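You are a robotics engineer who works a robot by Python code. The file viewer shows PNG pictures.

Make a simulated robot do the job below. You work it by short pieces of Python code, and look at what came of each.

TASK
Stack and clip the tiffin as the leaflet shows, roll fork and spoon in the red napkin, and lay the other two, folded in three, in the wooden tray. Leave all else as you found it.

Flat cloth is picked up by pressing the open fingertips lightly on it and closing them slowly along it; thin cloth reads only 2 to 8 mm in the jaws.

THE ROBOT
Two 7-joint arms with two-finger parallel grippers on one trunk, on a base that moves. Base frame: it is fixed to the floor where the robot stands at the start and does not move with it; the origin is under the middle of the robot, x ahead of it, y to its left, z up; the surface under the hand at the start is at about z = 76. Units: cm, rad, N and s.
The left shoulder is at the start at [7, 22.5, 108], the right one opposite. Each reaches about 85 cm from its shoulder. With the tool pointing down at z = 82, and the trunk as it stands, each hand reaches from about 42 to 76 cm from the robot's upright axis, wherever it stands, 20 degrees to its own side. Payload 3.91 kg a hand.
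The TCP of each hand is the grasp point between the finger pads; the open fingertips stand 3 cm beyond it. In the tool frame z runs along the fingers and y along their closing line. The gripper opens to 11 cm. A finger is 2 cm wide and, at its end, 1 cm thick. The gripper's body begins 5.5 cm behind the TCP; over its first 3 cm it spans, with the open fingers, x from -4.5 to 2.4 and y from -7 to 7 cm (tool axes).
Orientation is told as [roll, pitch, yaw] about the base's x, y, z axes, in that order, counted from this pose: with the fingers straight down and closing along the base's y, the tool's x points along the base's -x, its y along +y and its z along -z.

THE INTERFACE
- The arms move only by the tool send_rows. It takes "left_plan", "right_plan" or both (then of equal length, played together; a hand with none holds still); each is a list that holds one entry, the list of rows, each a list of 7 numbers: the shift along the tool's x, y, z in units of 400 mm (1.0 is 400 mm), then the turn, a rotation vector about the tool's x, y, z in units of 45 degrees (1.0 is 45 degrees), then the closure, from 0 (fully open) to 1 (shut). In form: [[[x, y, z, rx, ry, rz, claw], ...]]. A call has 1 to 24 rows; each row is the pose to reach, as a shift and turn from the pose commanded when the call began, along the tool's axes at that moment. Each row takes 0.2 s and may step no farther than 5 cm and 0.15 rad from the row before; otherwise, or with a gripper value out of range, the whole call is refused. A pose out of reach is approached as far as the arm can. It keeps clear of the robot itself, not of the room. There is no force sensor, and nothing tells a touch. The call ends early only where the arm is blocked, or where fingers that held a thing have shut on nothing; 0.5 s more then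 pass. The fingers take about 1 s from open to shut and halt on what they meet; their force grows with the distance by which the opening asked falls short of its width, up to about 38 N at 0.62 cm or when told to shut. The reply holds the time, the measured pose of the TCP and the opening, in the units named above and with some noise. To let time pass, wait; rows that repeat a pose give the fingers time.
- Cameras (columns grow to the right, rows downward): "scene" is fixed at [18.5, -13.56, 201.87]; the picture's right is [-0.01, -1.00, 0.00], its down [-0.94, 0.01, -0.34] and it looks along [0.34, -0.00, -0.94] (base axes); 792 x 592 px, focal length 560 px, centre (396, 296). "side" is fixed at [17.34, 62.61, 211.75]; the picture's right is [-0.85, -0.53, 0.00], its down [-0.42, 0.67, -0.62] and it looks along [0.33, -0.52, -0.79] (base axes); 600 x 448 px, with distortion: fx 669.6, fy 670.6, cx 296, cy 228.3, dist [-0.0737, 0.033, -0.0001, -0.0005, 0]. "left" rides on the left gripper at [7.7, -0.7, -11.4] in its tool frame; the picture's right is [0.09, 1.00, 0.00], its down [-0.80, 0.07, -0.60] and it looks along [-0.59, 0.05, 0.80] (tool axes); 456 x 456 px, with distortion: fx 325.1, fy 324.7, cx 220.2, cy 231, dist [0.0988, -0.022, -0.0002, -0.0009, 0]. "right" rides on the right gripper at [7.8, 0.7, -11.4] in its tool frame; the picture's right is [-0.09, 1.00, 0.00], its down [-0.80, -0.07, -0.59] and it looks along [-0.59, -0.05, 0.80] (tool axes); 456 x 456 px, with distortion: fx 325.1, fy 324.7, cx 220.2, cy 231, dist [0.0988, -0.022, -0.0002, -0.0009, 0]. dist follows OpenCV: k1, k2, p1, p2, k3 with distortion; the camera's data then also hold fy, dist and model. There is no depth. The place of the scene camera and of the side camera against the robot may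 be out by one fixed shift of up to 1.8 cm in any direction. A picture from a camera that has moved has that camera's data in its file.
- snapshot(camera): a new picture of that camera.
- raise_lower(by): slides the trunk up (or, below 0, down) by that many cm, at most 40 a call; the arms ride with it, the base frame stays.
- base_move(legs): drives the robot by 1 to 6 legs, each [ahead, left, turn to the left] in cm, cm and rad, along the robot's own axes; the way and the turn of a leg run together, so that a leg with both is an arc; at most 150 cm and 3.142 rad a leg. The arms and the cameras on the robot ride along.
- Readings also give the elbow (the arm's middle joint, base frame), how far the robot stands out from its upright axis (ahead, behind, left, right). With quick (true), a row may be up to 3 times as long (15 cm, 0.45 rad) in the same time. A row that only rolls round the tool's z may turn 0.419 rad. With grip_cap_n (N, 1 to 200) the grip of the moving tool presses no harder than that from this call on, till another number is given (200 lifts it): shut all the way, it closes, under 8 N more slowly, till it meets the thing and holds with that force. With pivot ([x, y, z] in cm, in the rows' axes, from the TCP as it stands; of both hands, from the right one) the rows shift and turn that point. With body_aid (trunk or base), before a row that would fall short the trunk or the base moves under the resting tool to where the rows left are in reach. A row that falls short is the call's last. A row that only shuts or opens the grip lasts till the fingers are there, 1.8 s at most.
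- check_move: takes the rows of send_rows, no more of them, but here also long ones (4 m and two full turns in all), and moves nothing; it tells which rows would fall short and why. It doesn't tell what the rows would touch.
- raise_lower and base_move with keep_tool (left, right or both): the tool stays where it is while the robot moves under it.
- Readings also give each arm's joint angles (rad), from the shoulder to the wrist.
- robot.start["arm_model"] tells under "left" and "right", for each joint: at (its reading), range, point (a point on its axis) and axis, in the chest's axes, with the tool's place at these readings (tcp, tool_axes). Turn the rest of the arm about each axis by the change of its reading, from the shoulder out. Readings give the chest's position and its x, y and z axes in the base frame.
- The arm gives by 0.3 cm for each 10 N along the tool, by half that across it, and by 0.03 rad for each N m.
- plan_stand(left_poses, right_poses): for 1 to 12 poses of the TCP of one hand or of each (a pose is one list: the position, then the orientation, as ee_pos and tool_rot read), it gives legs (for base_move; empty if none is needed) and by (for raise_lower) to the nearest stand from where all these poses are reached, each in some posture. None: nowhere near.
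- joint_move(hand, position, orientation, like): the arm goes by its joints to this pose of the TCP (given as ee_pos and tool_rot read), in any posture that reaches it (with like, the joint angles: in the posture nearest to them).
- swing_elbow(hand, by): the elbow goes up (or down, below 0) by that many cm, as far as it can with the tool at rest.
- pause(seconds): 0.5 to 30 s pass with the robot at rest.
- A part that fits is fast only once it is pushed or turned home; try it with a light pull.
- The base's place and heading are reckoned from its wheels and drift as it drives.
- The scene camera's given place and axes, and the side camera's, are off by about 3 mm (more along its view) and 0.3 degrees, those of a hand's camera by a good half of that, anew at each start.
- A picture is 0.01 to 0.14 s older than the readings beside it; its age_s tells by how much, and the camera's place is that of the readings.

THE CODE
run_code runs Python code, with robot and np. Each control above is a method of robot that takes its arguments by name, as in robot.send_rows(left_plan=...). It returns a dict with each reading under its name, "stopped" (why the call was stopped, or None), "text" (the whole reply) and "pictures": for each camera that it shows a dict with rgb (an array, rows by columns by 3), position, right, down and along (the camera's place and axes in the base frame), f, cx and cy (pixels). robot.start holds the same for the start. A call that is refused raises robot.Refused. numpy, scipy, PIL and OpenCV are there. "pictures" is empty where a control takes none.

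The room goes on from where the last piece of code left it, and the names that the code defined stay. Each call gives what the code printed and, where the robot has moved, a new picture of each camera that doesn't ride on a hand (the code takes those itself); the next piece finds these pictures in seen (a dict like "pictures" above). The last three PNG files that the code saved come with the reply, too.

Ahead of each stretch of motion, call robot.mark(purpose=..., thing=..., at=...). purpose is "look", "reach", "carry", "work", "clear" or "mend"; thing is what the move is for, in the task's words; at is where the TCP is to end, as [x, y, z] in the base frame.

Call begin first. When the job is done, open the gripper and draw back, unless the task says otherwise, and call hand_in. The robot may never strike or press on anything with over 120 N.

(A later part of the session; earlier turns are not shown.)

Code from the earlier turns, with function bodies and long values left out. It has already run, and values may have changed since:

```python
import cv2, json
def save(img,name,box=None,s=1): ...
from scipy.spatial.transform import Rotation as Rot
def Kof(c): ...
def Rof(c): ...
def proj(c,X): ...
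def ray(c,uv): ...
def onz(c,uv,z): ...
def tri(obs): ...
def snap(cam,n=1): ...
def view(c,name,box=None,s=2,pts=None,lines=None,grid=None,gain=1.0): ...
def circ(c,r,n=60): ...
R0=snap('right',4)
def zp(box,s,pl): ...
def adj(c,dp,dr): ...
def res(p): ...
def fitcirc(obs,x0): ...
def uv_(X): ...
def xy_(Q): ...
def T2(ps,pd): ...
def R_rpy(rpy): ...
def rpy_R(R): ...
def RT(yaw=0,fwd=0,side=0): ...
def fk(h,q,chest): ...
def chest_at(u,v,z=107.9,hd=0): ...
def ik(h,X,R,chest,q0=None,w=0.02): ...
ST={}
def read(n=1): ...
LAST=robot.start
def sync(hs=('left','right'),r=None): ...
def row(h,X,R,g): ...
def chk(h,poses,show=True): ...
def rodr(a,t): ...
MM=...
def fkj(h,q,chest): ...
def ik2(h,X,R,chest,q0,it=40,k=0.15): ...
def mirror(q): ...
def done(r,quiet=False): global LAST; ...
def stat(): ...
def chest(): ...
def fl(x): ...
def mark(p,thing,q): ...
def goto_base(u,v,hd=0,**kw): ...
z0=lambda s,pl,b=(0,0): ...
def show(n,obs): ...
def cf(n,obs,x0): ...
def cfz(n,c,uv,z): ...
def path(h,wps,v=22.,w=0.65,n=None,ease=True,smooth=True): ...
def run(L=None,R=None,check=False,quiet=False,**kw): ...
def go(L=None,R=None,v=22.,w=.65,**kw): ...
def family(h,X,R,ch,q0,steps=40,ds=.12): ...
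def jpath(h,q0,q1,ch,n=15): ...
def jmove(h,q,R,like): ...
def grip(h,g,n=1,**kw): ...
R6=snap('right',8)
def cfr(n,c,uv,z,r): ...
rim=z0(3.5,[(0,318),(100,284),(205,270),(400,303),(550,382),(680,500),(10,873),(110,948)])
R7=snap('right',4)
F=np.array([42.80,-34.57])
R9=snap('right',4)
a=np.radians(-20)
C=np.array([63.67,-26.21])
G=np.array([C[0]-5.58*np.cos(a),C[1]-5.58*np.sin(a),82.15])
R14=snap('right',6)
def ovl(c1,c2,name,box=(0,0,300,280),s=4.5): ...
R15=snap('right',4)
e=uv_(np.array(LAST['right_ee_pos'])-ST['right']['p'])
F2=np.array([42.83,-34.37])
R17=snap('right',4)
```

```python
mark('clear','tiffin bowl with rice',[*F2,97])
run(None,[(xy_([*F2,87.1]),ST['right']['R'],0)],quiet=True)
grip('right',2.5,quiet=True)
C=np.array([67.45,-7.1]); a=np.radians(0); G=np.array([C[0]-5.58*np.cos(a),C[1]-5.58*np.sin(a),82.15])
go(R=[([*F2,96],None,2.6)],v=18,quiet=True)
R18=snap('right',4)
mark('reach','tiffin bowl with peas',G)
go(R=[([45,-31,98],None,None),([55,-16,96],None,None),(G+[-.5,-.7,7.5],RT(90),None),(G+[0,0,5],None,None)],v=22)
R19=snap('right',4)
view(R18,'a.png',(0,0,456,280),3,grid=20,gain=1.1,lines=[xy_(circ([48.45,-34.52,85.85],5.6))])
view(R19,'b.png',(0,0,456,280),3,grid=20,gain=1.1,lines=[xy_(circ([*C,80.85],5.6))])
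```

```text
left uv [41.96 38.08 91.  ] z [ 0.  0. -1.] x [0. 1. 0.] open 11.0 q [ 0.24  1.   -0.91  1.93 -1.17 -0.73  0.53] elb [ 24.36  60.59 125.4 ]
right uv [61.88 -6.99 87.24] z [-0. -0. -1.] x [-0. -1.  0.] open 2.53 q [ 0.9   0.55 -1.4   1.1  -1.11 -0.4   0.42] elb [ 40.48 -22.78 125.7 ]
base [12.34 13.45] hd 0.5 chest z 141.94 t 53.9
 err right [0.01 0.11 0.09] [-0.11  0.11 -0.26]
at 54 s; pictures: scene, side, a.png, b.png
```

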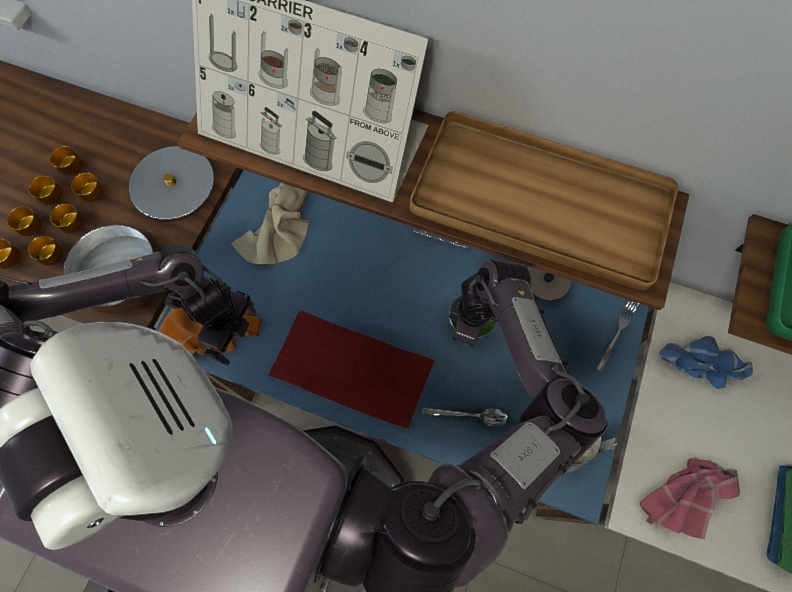

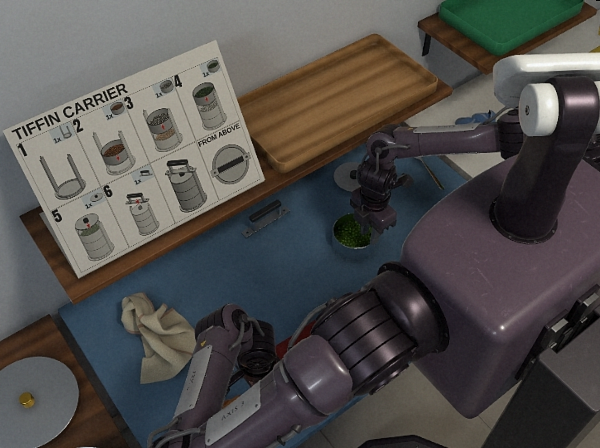

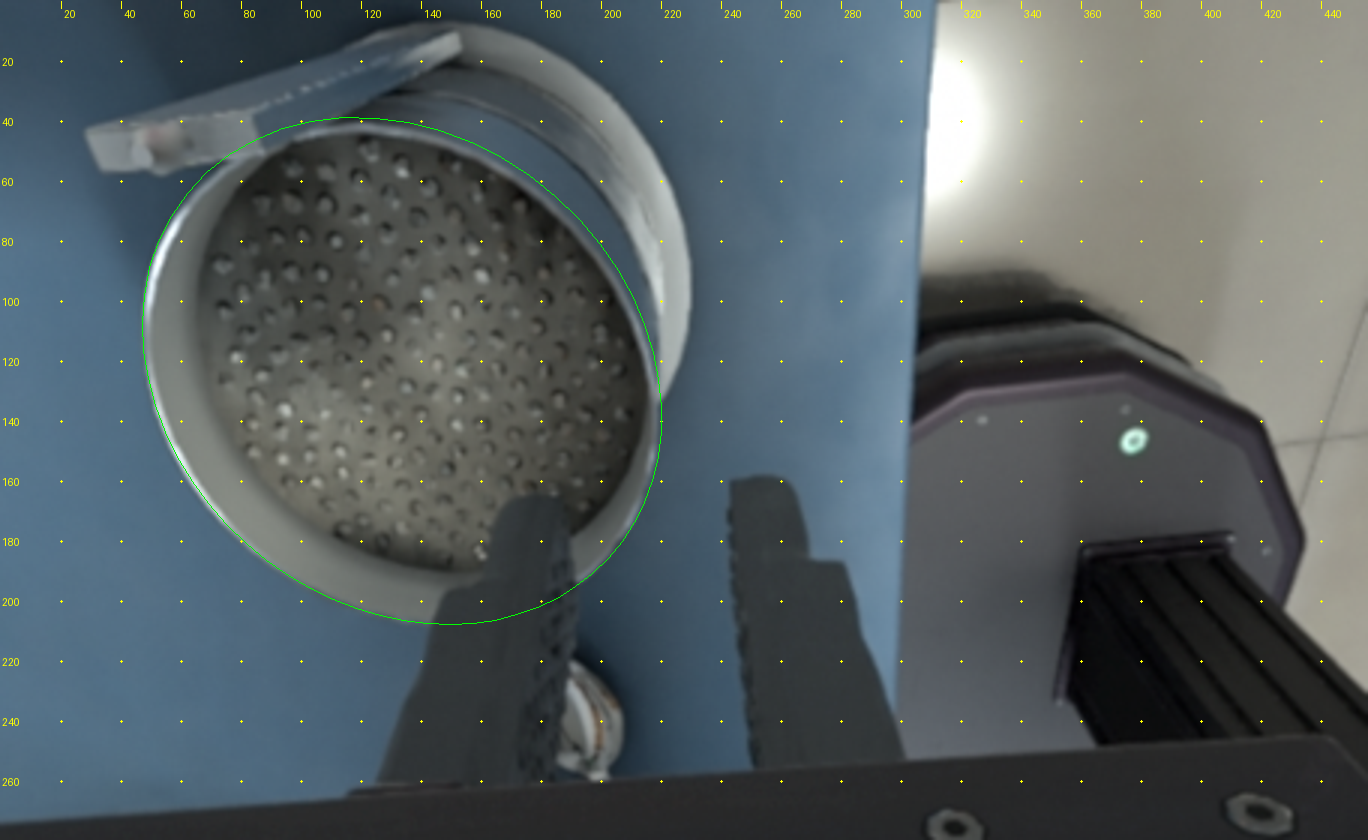

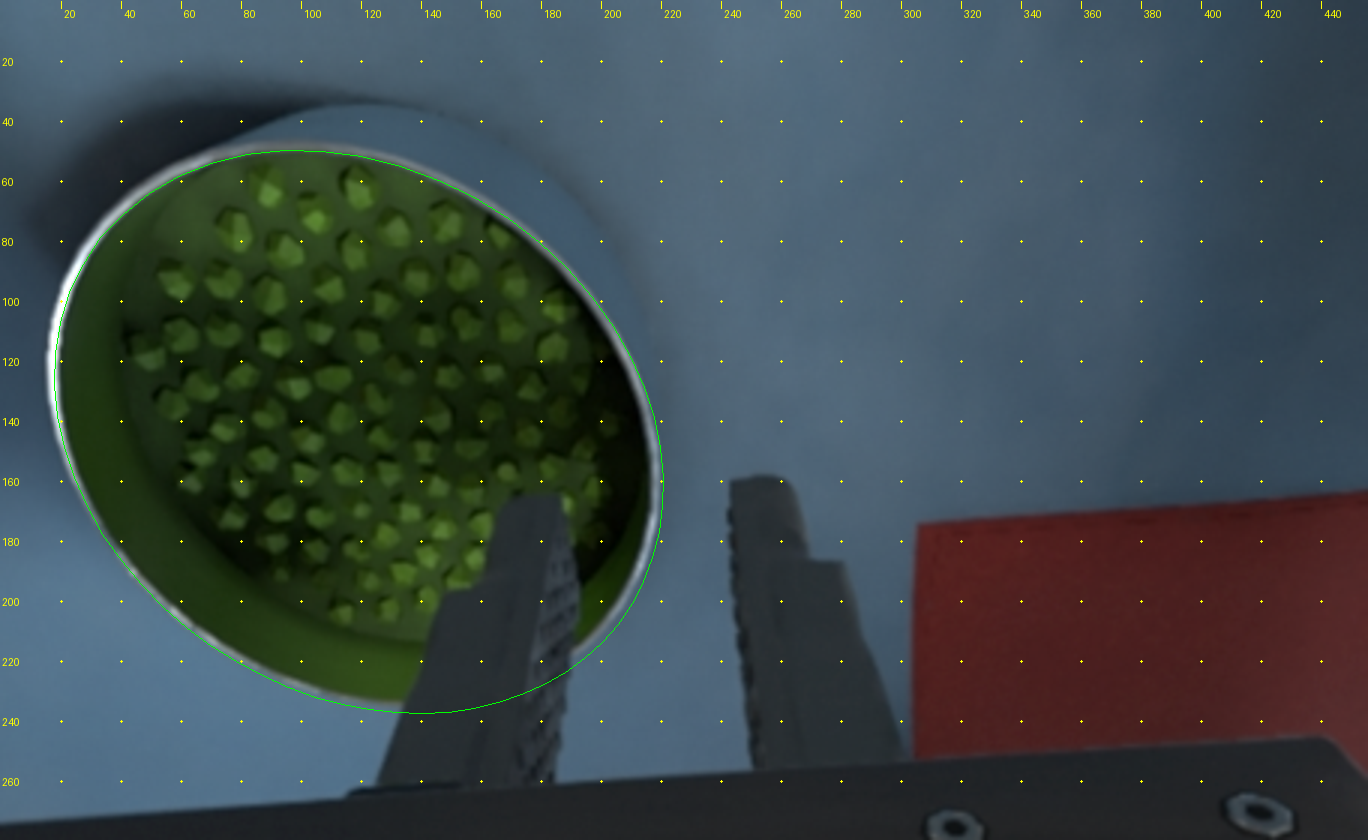

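```python
G=np.array([61.97,-7.36,82.1])
go(R=[(G,None,None)],v=12,quiet=True)
grip('right',0)
mark('carry','tiffin bowl with peas',[*F,91.8])
F3=np.array([42.83,-34.47])
go(R=[(G+[-.5,-.5,4],None,None),([53,-15,95],None,None),([46,-23,100.3],None,None),([*F3,100.3],RT(90),None)],v=19)
R20=snap('right',6)
ovl(R14,R20,'a.png'); ovl(R6,R20,'b.png')
```

```text
left uv [42.   38.09 90.99] z [ 0.  0. -1.] x [0. 1. 0.] open 11.0 q [ 0.24  1.   -0.91  1.93 -1.17 -0.73  0.53] elb [ 24.36  60.59 125.3 ]
right uv [61.91 -7.35 82.12] z [-0. -0. -1.] x [-0.01 -1.    0.  ] open 0.25 q [ 0.85  0.45 -1.44  0.89 -0.98 -0.35  0.3 ] elb [ 40.52 -20.09 123.8 ]
base [12.34 13.45] hd 0.5 chest z 141.93 t 57.0
 err right [-0.06  0.01  0.02] [-0.11  0.11 -0.37]
left uv [42.   37.96 91.02] z [ 0.  0. -1.] x [0. 1. 0.] open 11.0 q [ 0.24  1.   -0.91  1.92 -1.18 -0.73  0.53] elb [ 24.4  60.5 125.2]
right uv [ 42.81 -34.49 100.3 ] z [-0. -0. -1.] x [-0. -1.  0.] open 0.25 q [ 0.72  1.67 -1.32  1.87 -0.98 -0.1   0.19] elb [ 19.28 -38.97 142.9 ]
base [12.34 13.45] hd 0.5 chest z 141.87 t 60.8
 err right [-0.02 -0.02  0.  ] [-0.11  0.11 -0.14]
at 61 s; pictures: scene, side, a.png, b.png
```

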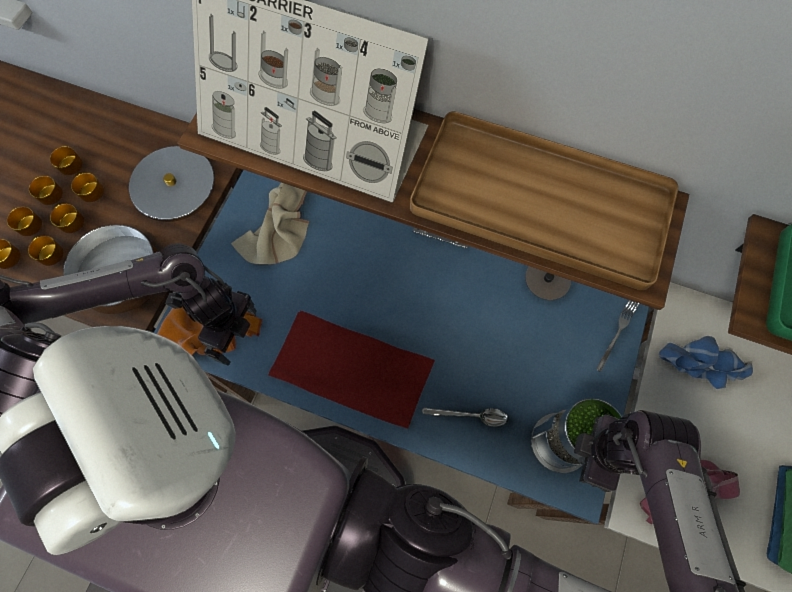

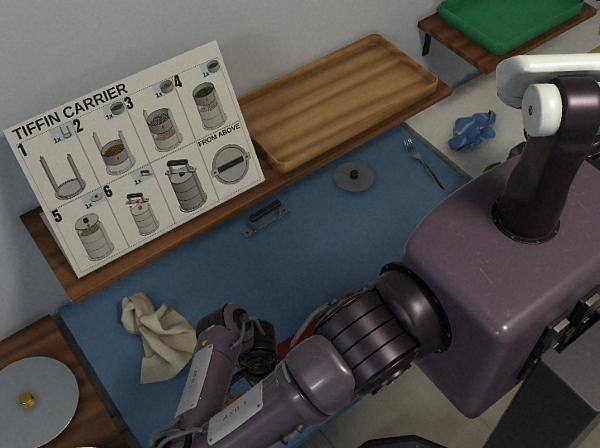

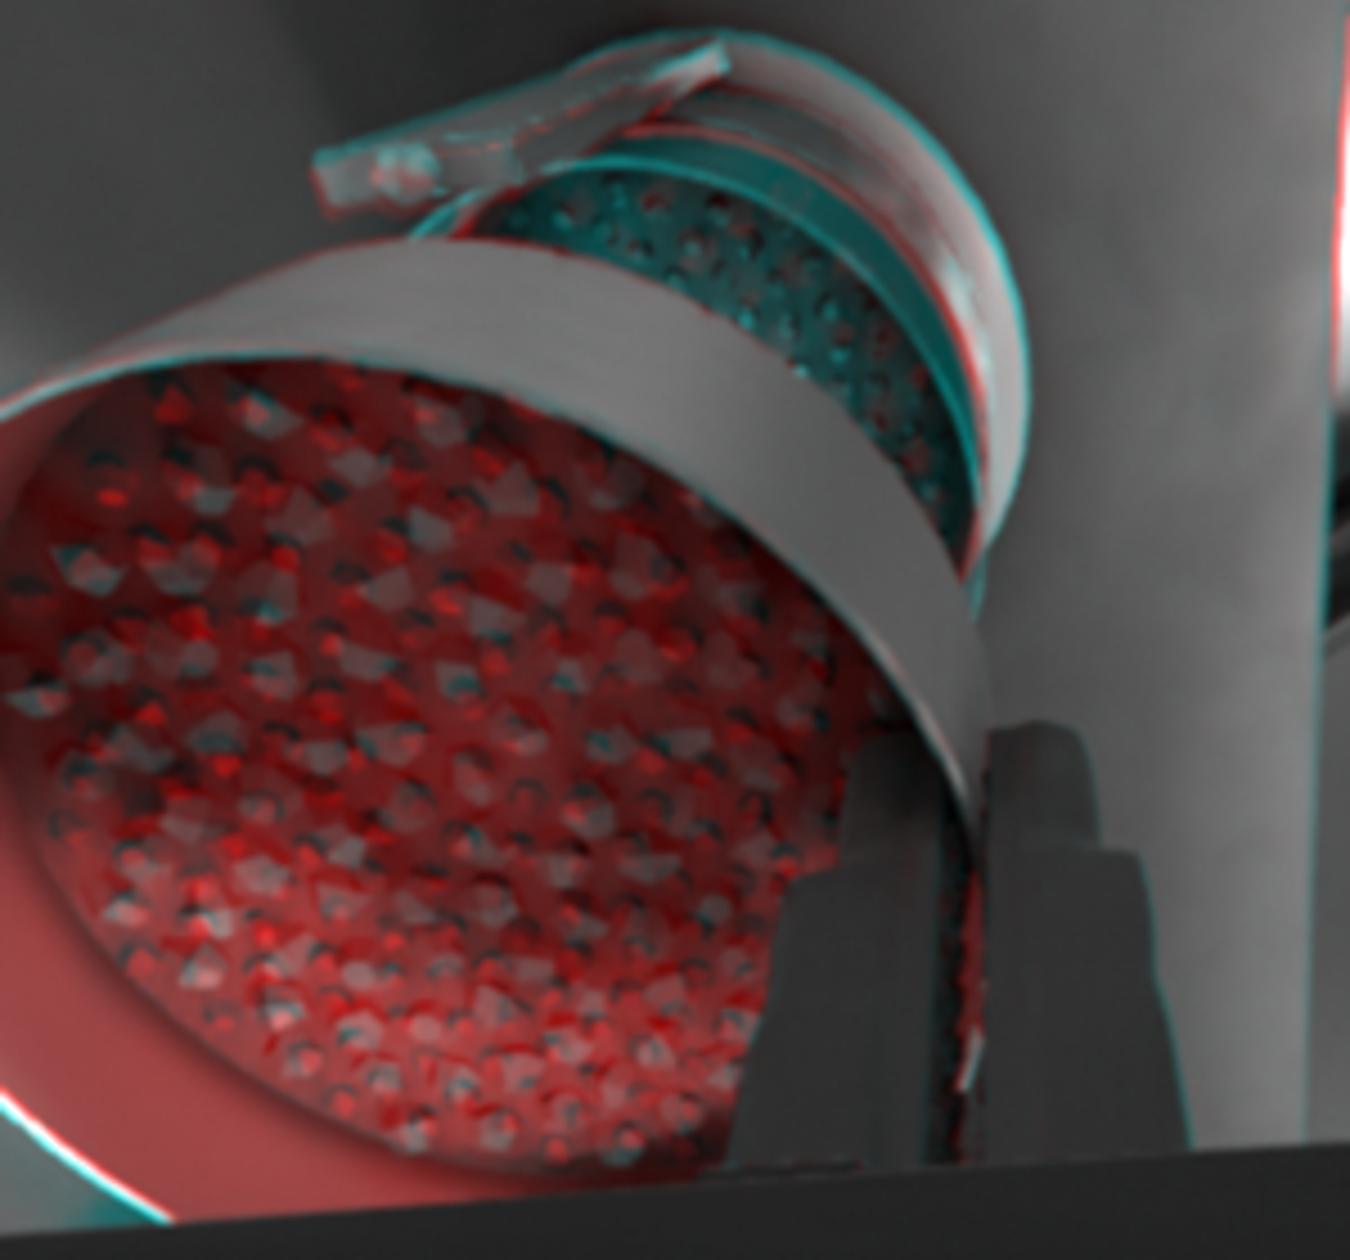

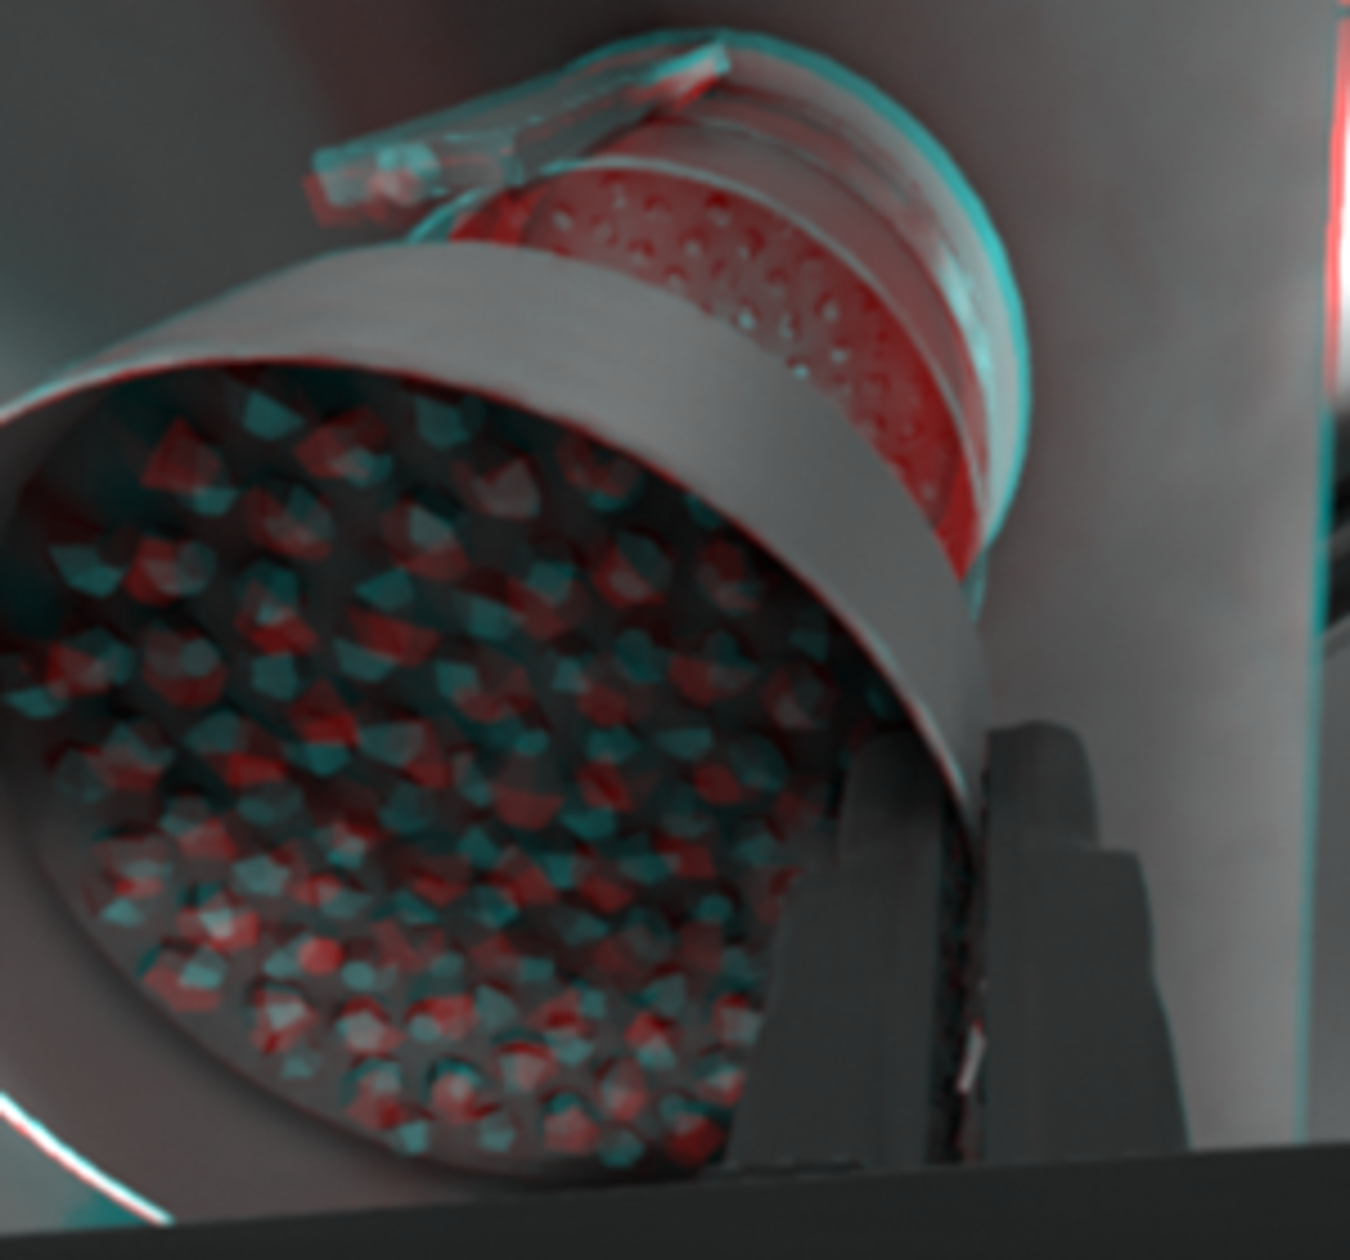

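```python
F3=np.array([42.85,-34.5])
go(R=[([*F3,92.6],None,None)],v=8,quiet=True)
e=uv_(np.array(LAST['right_ee_pos'])-ST['right']['p']); print(e)
if abs(e[2])<.2: go(R=[([*F3,91.45],None,None)],v=3)
R21=snap('right',4); view(R21,'b.png',(0,0,300,280),4.5,grid=10)
```

```text
[-0.06  0.04  0.01]
left uv [41.98 38.02 91.  ] z [ 0.  0. -1.] x [0. 1. 0.] open 11.0 q [ 0.24  1.   -0.91  1.92 -1.18 -0.73  0.53] elb [ 24.4  60.5 125.2]
right uv [ 42.85 -34.44  91.71] z [ 0. -0. -1.] x [-0. -1.  0.] open 0.25 q [ 0.61  1.48 -1.4   1.66 -0.79 -0.14  0.13] elb [ 22.46 -38.61 138.3 ]
base [12.34 13.45] hd 0.6 chest z 141.89 t 63.7
 err right [-0.    0.06  0.26] [-0.17 -0.17 -0.14]
at 64 s; pictures: scene, side, b.png
```

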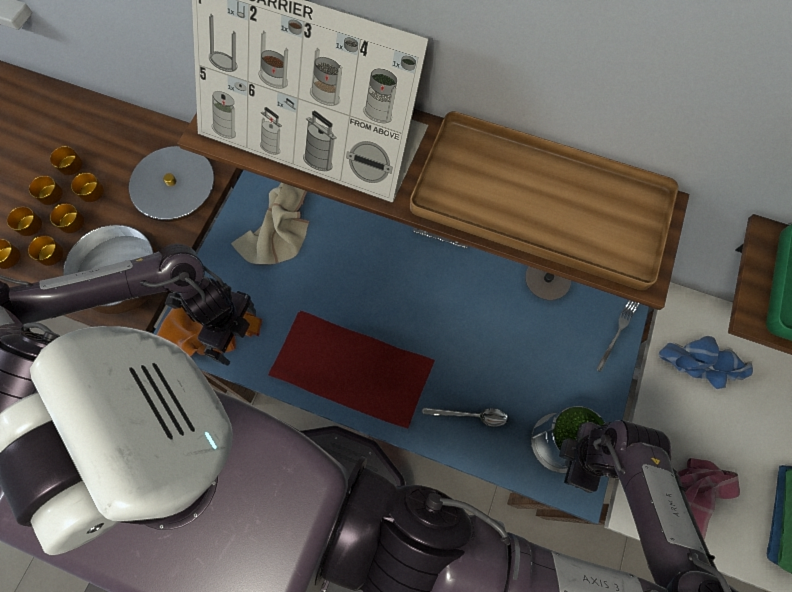

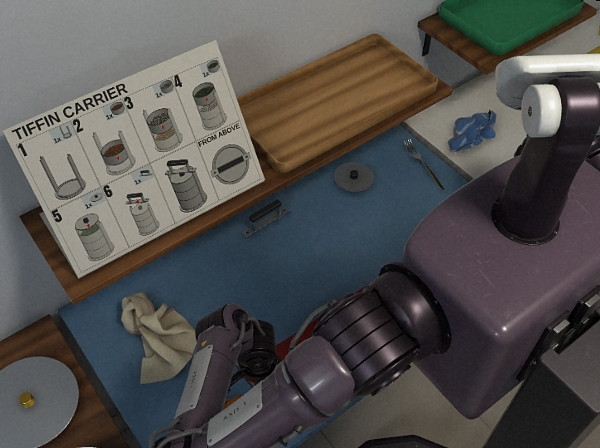

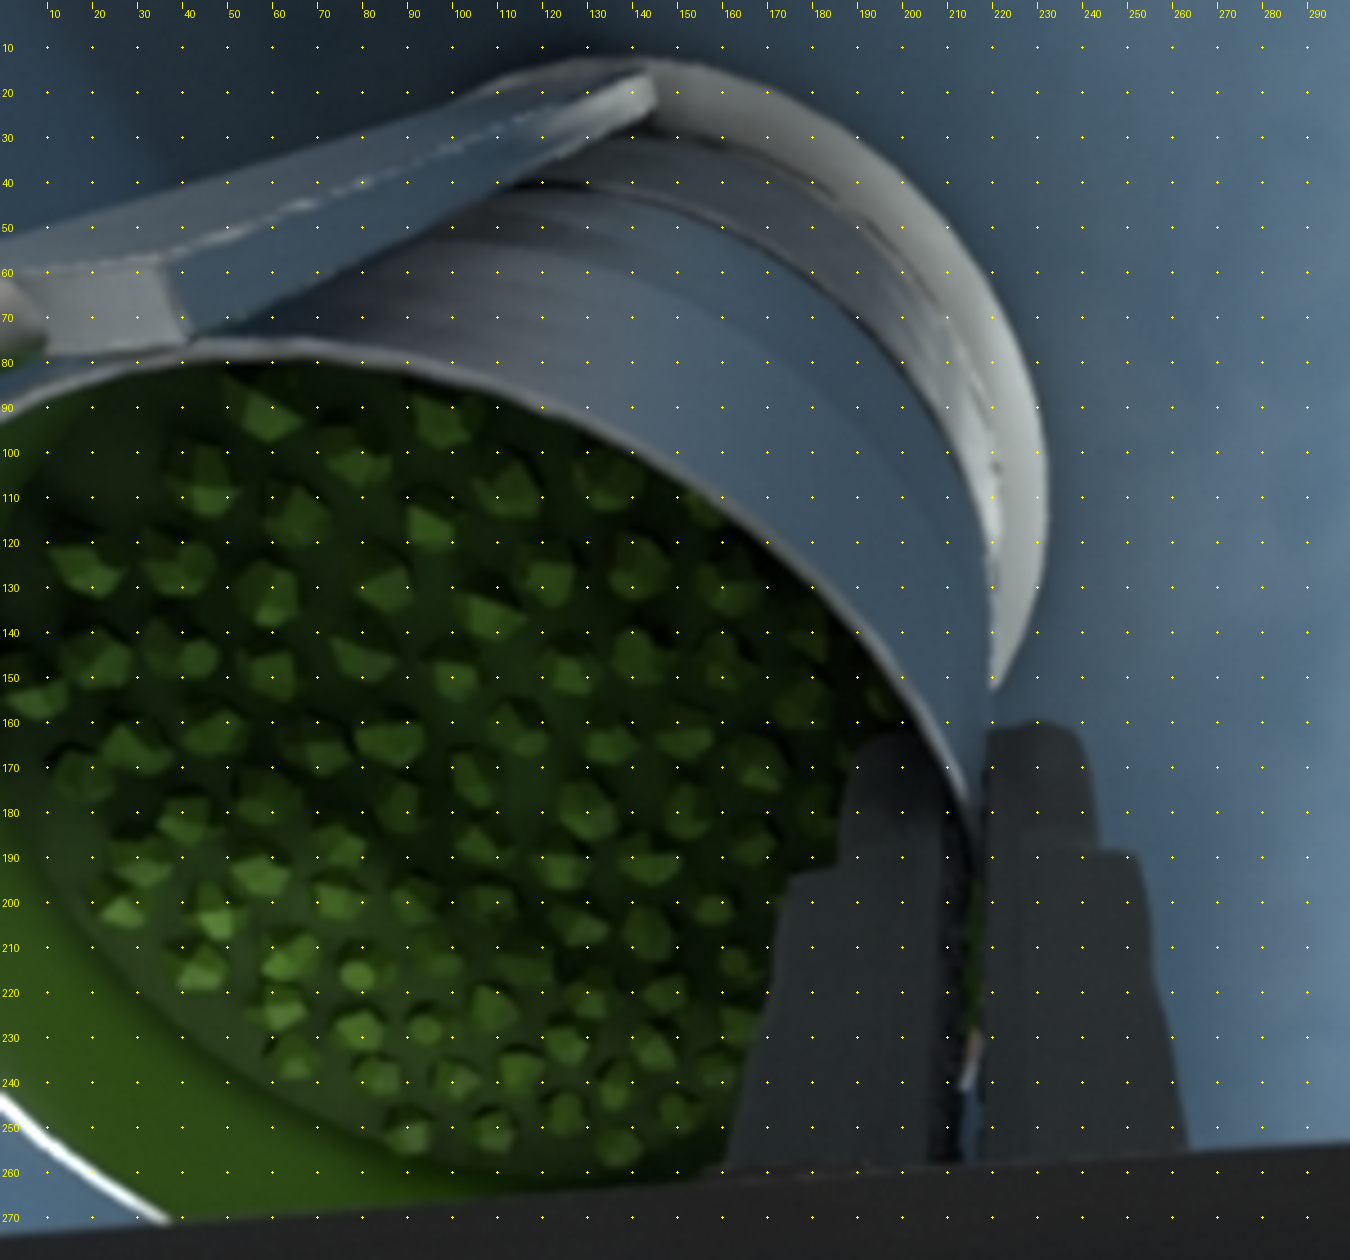

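```python
def sdf_box(p,lo,hi):
    d=np.maximum(np.array(lo)-p,p-np.array(hi)); return np.linalg.norm(np.maximum(d,0))+min(d.max(),0)
def spheres(h,q,ch):
    x,R,P_,_=fkj(h,q,ch); S_=[]
    for s in np.linspace(0,1,7): S_.append((P_[3]+(P_[4]-P_[3])*s,6.5 if s==0 else 4.5))
    S_+=[(P_[4],6.5),(P_[5],5.5),(x-13*R[:,2],5),(x+R@[7.8,0,-11.4],2.5),(x+R@[-5,0,-11],2.5)]
    for y in(-4.5,0,4.5): S_.append((x+R@[-1,y,-8],3.7))
    return S_
OFF=np.array([.7,.9,0])
def clr(h,q,ch):
    S_=spheres(h,q,ch)
    a=min(sdf_box(uv_(p)-OFF,[70.3,-39.3,106],[95,60,108.5])-r for p,r in S_)
    b=min(sdf_box(uv_(p),[42.5,-42,76],[54.5,-27.5,93.5])-r for p,r in S_)
    return round(a,1),round(b,1)
q=np.array(LAST['right_joint angles'])
for z in (120,126,132):
    ch=chest_at(12.34,13.45,z,.55)
    for n,X,R in [('lid',[82.5,-21.2,79.6],RT(0,45)),('lid-15',[82.5,-20.7,79.6],Rot.from_euler('z',-15,degrees=True).as_matrix()@RT(0,45)),('handle',[85,6.9,81.3],RT(0,45)),('top',[47,-34.5,98.3],RT(2.5,45)),('lidtop',[46.5,-33,94],Rot.from_euler('z',-40,degrees=True).as_matrix()@RT(0,45))]:
        fam=family('right',xy_(X),R,ch,np.array([.8,.5,-1.0,1.0,-.5,-.3,0.]) if 'top' not in n else np.array([.0,1.0,-.3,1.8,-.5,-.5,0.]),steps=60)
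        print(z,n,[(int(uv_(fkj('right',q,ch)[2][3])[2]),round(min((q-MM['right']['lo']).min(),(MM['right']['hi']-q).min()),2).item(),float(clr('right',q,ch)[0])) for q in fam[::6]])
```

```text
120 lid [(118, 0.08, 3.3), (114, 0.61, 3.5), (109, 1.07, 4.0), (104, 1.01, 5.1), (98, 0.96, 6.8), (95, 0.71, 7.6), (94, 0.44, 7.6), (96, 0.22, 7.6), (100, 0.08, 6.0), (106, 0.03, 3.5), (112, 0.09, 1.9), (117, 0.18, 1.7)]
120 lid-15 [(119, 0.04, 1.9), (114, 0.55, 2.3), (109, 1.05, 3.3), (104, 1.08, 5.0), (98, 0.95, 7.2), (95, 0.71, 7.5), (94, 0.45, 7.5), (96, 0.2, 7.5), (100, 0.02, 5.3)]
120 handle [(118, 0.04, -0.4), (114, 0.51, -0.9), (109, 0.64, 0.0), (103, 0.64, 2.3), (99, 0.54, 5.1), (96, 0.37, 5.8), (97, 0.14, 5.8)]
120 top [(101, 0.09, 25.1)]
120 lidtop [(110, 0.07, 22.3), (98, 0.09, 22.3), (91, 0.09, 22.3), (90, 0.08, 22.3), (91, 0.06, 22.3), (91, 0.05, 22.3), (91, 0.05, 22.3), (91, 0.08, 22.3), (92, 0.04, 22.3)]
126 lid [(119, 0.05, 3.4), (116, 0.57, 3.6), (112, 0.86, 4.1), (108, 0.85, 5.0), (104, 0.85, 6.5), (101, 0.67, 7.6), (100, 0.43, 7.6), (103, 0.25, 7.4), (106, 0.14, 5.2), (111, 0.14, 3.1), (116, 0.23, 1.9)]
126 lid-15 [(120, 0.07, 2.0), (116, 0.58, 2.5), (112, 0.88, 3.6), (107, 0.89, 5.3), (103, 0.84, 7.1), (100, 0.61, 7.5), (100, 0.38, 7.5), (103, 0.18, 6.2), (107, 0.06, 4.4), (112, 0.05, 3.1), (117, 0.15, 2.5)]
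126 handle [(118, 0.09, -0.4), (115, 0.48, -0.5), (111, 0.54, 0.7), (107, 0.53, 3.0), (104, 0.41, 5.0), (103, 0.24, 5.6), (104, 0.05, 4.5)]
126 top [(115, 0.03, 25.1), (104, 0.19, 25.1)]
126 lidtop [(116, 0.03, 22.3), (106, 0.17, 22.3), (99, 0.17, 22.3), (98, 0.05, 22.3)]
132 lid [(119, 0.03, 3.8), (117, 0.53, 3.9), (115, 0.52, 4.1), (112, 0.51, 4.5), (110, 0.5, 5.5), (109, 0.5, 6.6), (108, 0.48, 7.0), (110, 0.35, 6.2), (112, 0.3, 4.5), (115, 0.33, 3.0), (118, 0.21, 2.5)]
132 lid-15 [(119, 0.03, 2.5), (117, 0.53, 2.8), (115, 0.56, 3.6), (112, 0.56, 4.9), (109, 0.57, 6.2), (108, 0.56, 6.7), (108, 0.4, 6.2), (110, 0.28, 5.0), (113, 0.22, 3.9), (116, 0.24, 3.2), (118, 0.18, 2.9)]
132 handle [(115, 0.1, 2.1), (114, 0.1, 2.6), (115, 0.1, 2.6), (115, 0.1, 2.2), (115, 0.08, 2.6), (115, 0.09, 2.4), (115, 0.08, 3.0), (115, 0.09, 2.4), (115, 0.07, 2.8), (115, 0.09, 1.9), (114, 0.1, 2.8), (115, 0.07, 2.7), (115, 0.08, 2.8), (114, 0.1, 2.8), (115, 0.07, 2.2), (114, 0.1, 3.0), (115, 0.09, 2.1), (114, 0.1, 2.9), (115, 0.09, 2.4), (115, 0.08, 2.6), (115, 0.1, 2.1)]
132 top [(121, 0.03, 25.1), (110, 0.41, 25.1)]
132 lidtop [(122, 0.05, 22.3), (113, 0.3, 22.3), (106, 0.31, 22.3)]
at 64 s; pictures: none, as the robot has not moved
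```

```python
mark('clear','tiffin bowl with peas',[*F3,98])
run(None,[(xy_([*F3,91.68]),ST['right']['R'],0)],quiet=True)
grip('right',2.5,quiet=True)
go(R=[([*F3,98],None,2.6)],v=18,quiet=True)
R22=snap('right',4)
view(R22,'a.png',(0,0,456,280),3,grid=20,gain=1.1,lines=[xy_(circ([48.45,-34.52,90.45],5.6))])
mark('reach','tiffin lid',[82.5,-21.2,79.6])
wp=[([48,-31,101],RT(75,5),3.5),([60,-21,101],RT(0,30),4.5)]
r=go(R=wp,check=True)
if 'every' in r['text']:
    go(R=wp,w=.72)
    print(clr('right',np.array(LAST['right_joint angles']),chest()))
```

```text
14 rows: every row is in reach
left uv [42.   38.01 91.01] z [ 0.  0. -1.] x [0. 1. 0.] open 11.0 q [ 0.24  1.   -0.91  1.92 -1.18 -0.73  0.53] elb [ 24.4  60.5 125.3]
right uv [ 59.93 -21.01 101.01] z [ 0.5  -0.   -0.87] x [-0.87  0.   -0.5 ] open 4.48 q [ 0.73  1.35 -1.27  1.91 -0.58 -0.51  1.81] elb [ 25.56 -37.74 136.1 ]
base [12.34 13.45] hd 0.5 chest z 141.89 t 69.8
 err right [-0.07 -0.01  0.01] [-0.   -0.02 -0.27]
(np.float64(10.7), np.float64(11.8))
at 70 s; pictures: scene, side, a.png
```

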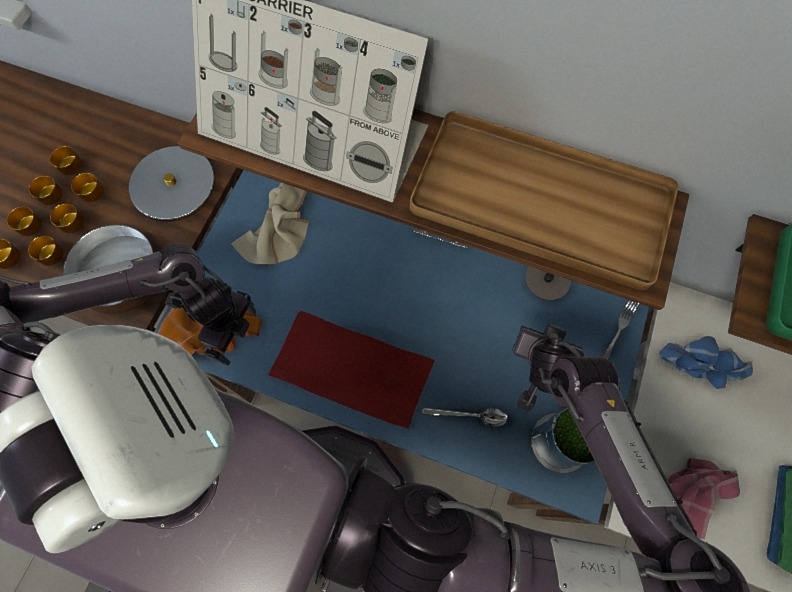

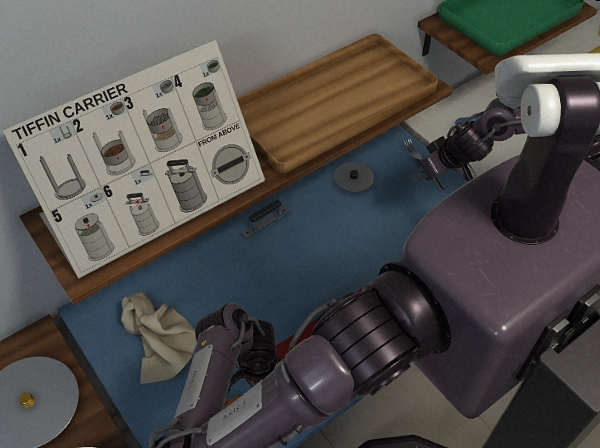

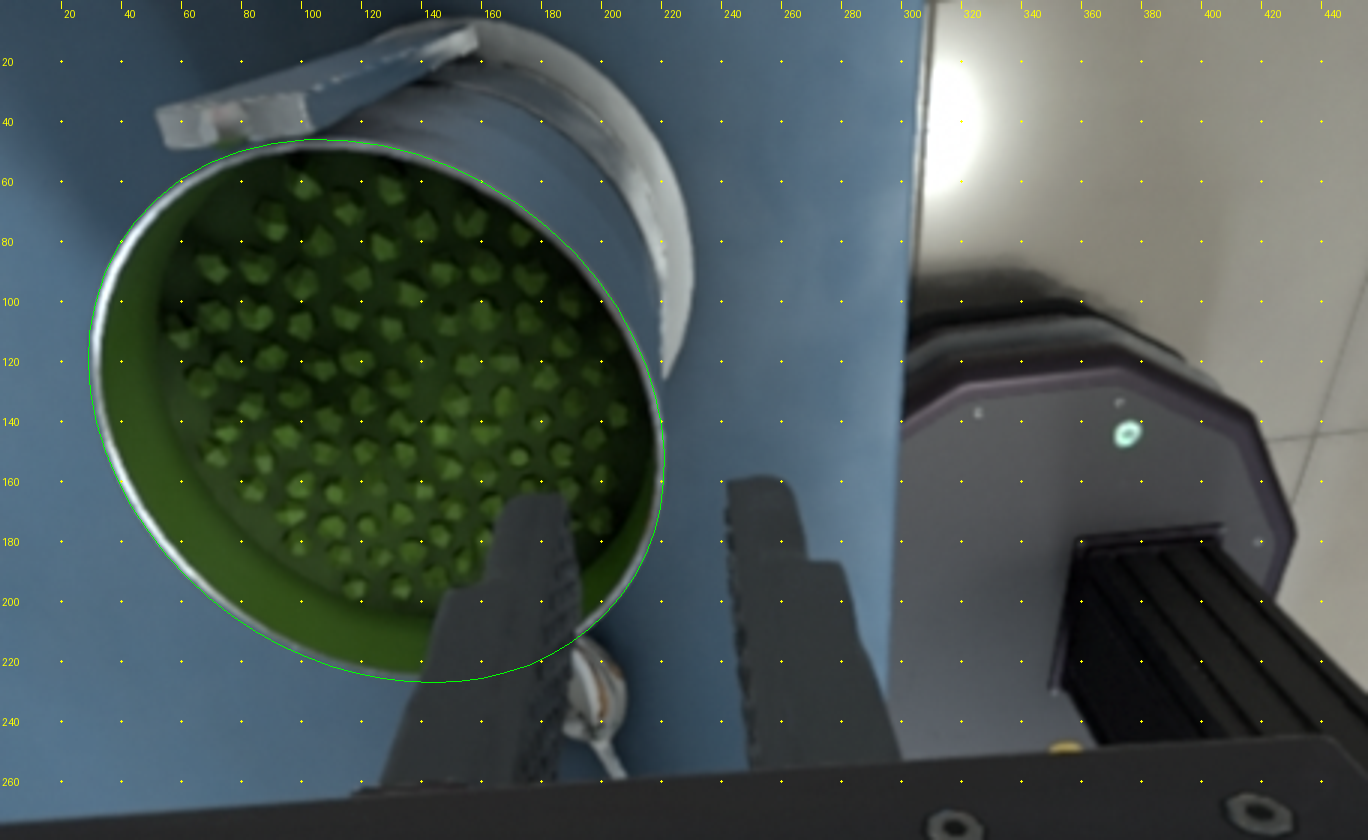

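```python
R23=snap('right',4)
done(robot.raise_lower(by=-11.5,keep_tool='left')); sync()
wp=[([72,-21.2,85],RT(0,45),4.5)]
r=go(R=wp,check=True)
if 'every' in r['text']:
    go(R=wp,v=18)
    print(clr('right',np.array(LAST['right_joint angles']),chest()))
R24=snap('right',6)
view(R23,'a.png',(0,0,456,280),3,grid=20,gain=1.2,lines=[xy_(circ([84.6,-21.2,76.6],5.6))])
view(R24,'b.png',(80,0,360,220),5,grid=10,gain=1.2,lines=[xy_(circ([84.6,-21.2,76.6],5.6))])
```

```text
left uv [41.95 38.04 91.08] z [-0.  0. -1.] x [-0.  1.  0.] open 11.0 q [ 0.64  1.17 -1.06  2.24 -1.48 -0.5   0.96] elb [ 27.74  62.96 120.1 ]
right uv [ 59.93 -20.98  89.54] z [ 0.5  -0.   -0.87] x [-0.87  0.   -0.5 ] open 4.48 q [ 0.75  1.35 -1.28  1.92 -0.58 -0.51  1.82] elb [ 25.59 -37.83 124.7 ]
base [12.34 13.45] hd 0.6 chest z 130.36 t 72.0
4 rows: every row is in reach
left uv [41.96 38.05 91.01] z [-0.  0. -1.] x [-0.  1.  0.] open 11.0 q [ 0.63  1.17 -1.06  2.24 -1.47 -0.5   0.95] elb [ 27.74  62.96 120.1 ]
right uv [ 71.98 -21.14  84.96] z [ 0.71  0.   -0.71] x [-0.71 -0.   -0.71] open 4.48 q [ 0.71  1.04 -1.3   1.47 -0.17 -0.43  1.5 ] elb [ 30.79 -33.8  118.  ]
base [12.34 13.45] hd 0.5 chest z 130.39 t 73.5
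 err right [-0.02  0.06 -0.04] [-0.12  0.02  0.24]
(np.float64(7.5), np.float64(3.7))
at 73 s; pictures: scene, side, a.png, b.png
```

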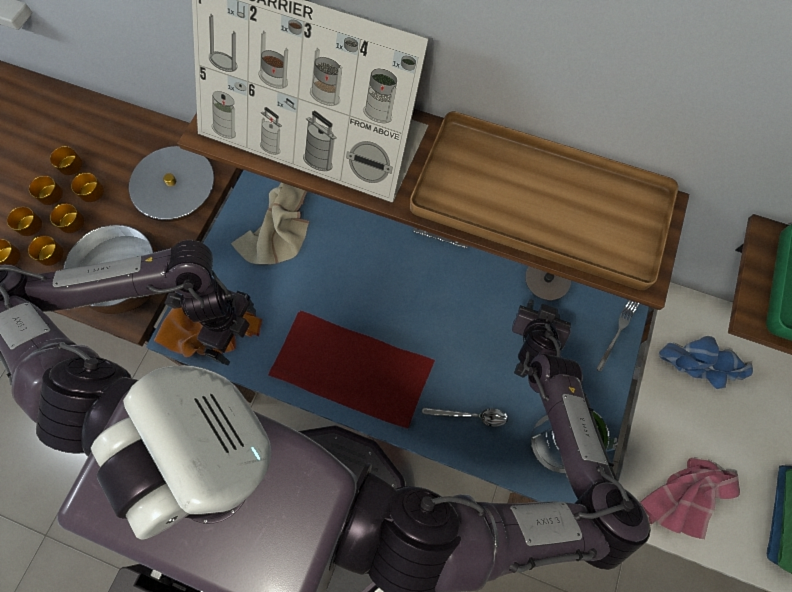

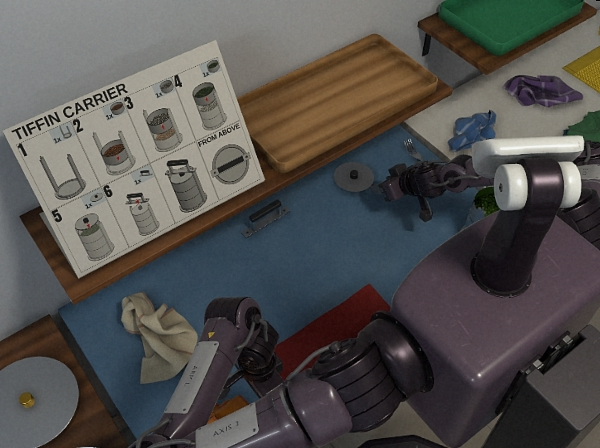

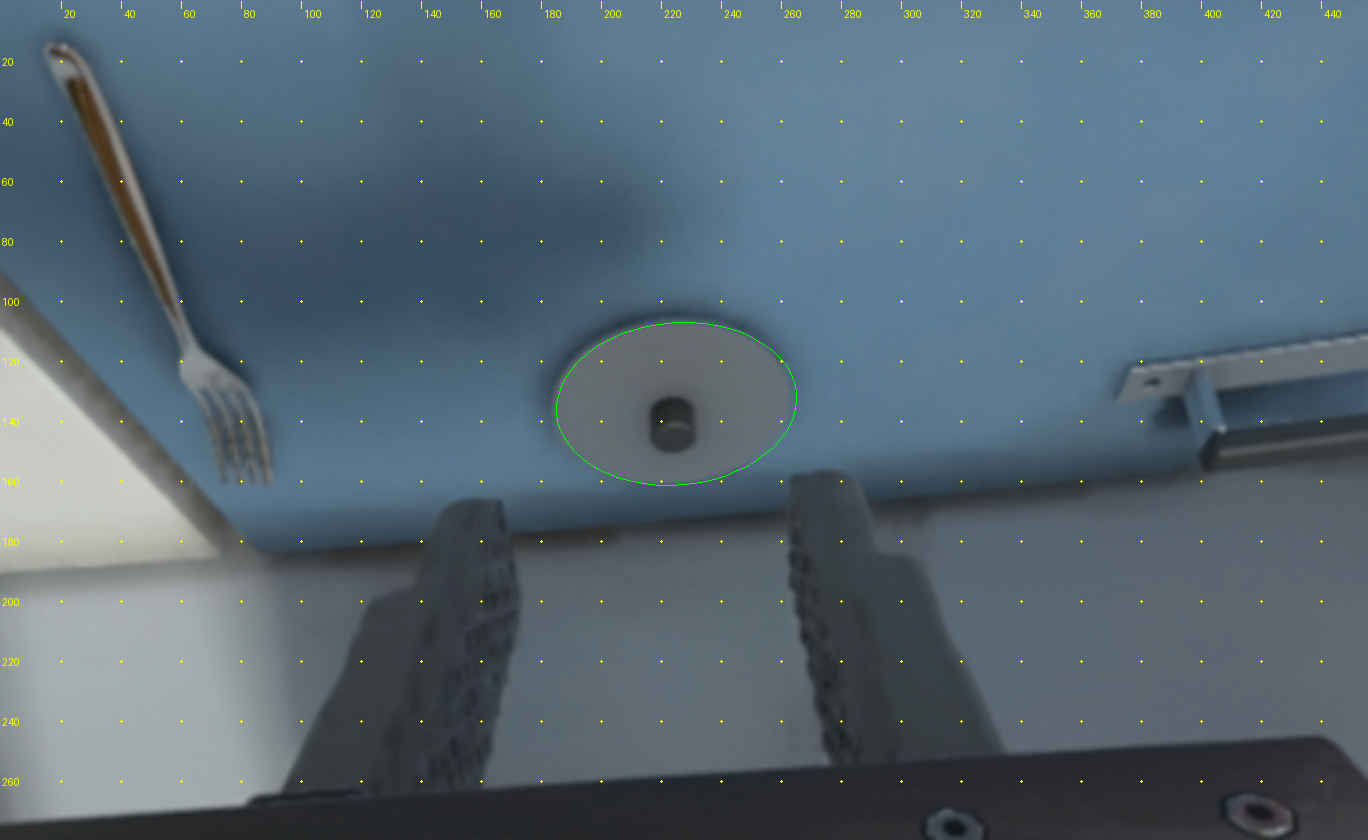

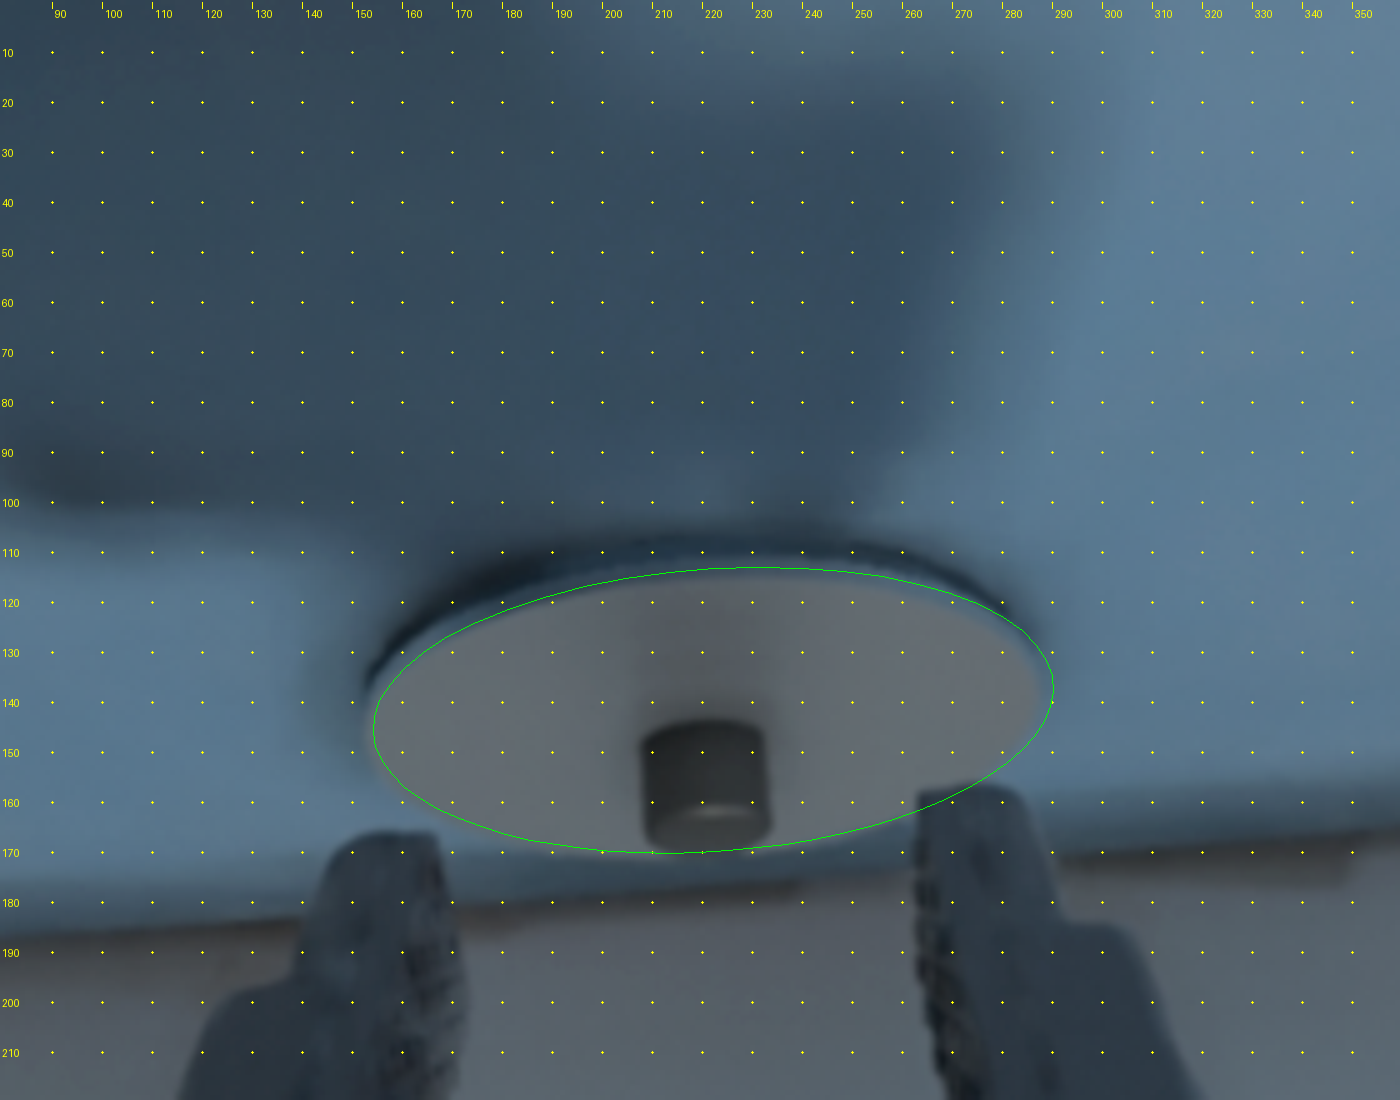

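```python
print(uv_(tri([(R23,(223.6,145.7)),(R24,(221.5,165.3))])[0]), uv_(tri([(R23,(223.3,136.3)),(R24,(220.3,148.3))])[0]))
def toolcam(c,p,R):
    c2=dict(c); c2['position']=R.T@(c['position']-p)
    for k in('right','down','along'): c2[k]=R.T@c[k]
    return c2
tc=toolcam(R0,np.array(robot.start['right_ee_pos']),R_rpy(robot.start['right_tool_rot']))
for uv in [(333.5,151),(329,188),(362,248),(395,236),(343,150)]:
    d=ray(tc,uv)[0]; print(uv,tc['position']+d*(5.5-tc['position'][1])/d[1])
for uv in [(99,171),(109,205),(80,266),(55,250)]:
    d=ray(tc,uv)[0]; print(uv,tc['position']+d*(-5.5-tc['position'][1])/d[1])
G=np.array([83.1,-21.35,79.7])
r=go(R=[(G+[-2,0,2.2],None,4.0),(G,None,None)],check=True)
q,e,mg,_=ik2('right',xy_(G),RT(0,45),chest(),np.array(LAST['right_joint angles']),k=0); print(q,e,mg,clr('right',q,chest()))
```

```text
[ 84.26 -21.4   78.28] [ 83.94 -21.38  76.94]
(333.5, 151) [1.03 5.5  3.35]
(329, 188) [-0.92  5.5   3.27]
(362, 248) [-0.94  5.5  -1.52]
(395, 236) [ 1.1   5.5  -3.39]
(343, 150) [1.6  5.5  2.12]
(99, 171) [ 1.43 -5.5   2.4 ]
(109, 205) [-0.29 -5.5   2.19]
(80, 266) [-0.45 -5.5  -2.02]
(55, 250) [ 1.09 -5.5  -2.89]
4 rows: every row is in reach
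[ 0.87  0.55 -1.31  0.64 -0.21 -0.13  1.38] 4.0194366942304644e-14 0.606027649249349 (np.float64(3.7), np.float64(5.6))
at 73 s; pictures: scene, side
```

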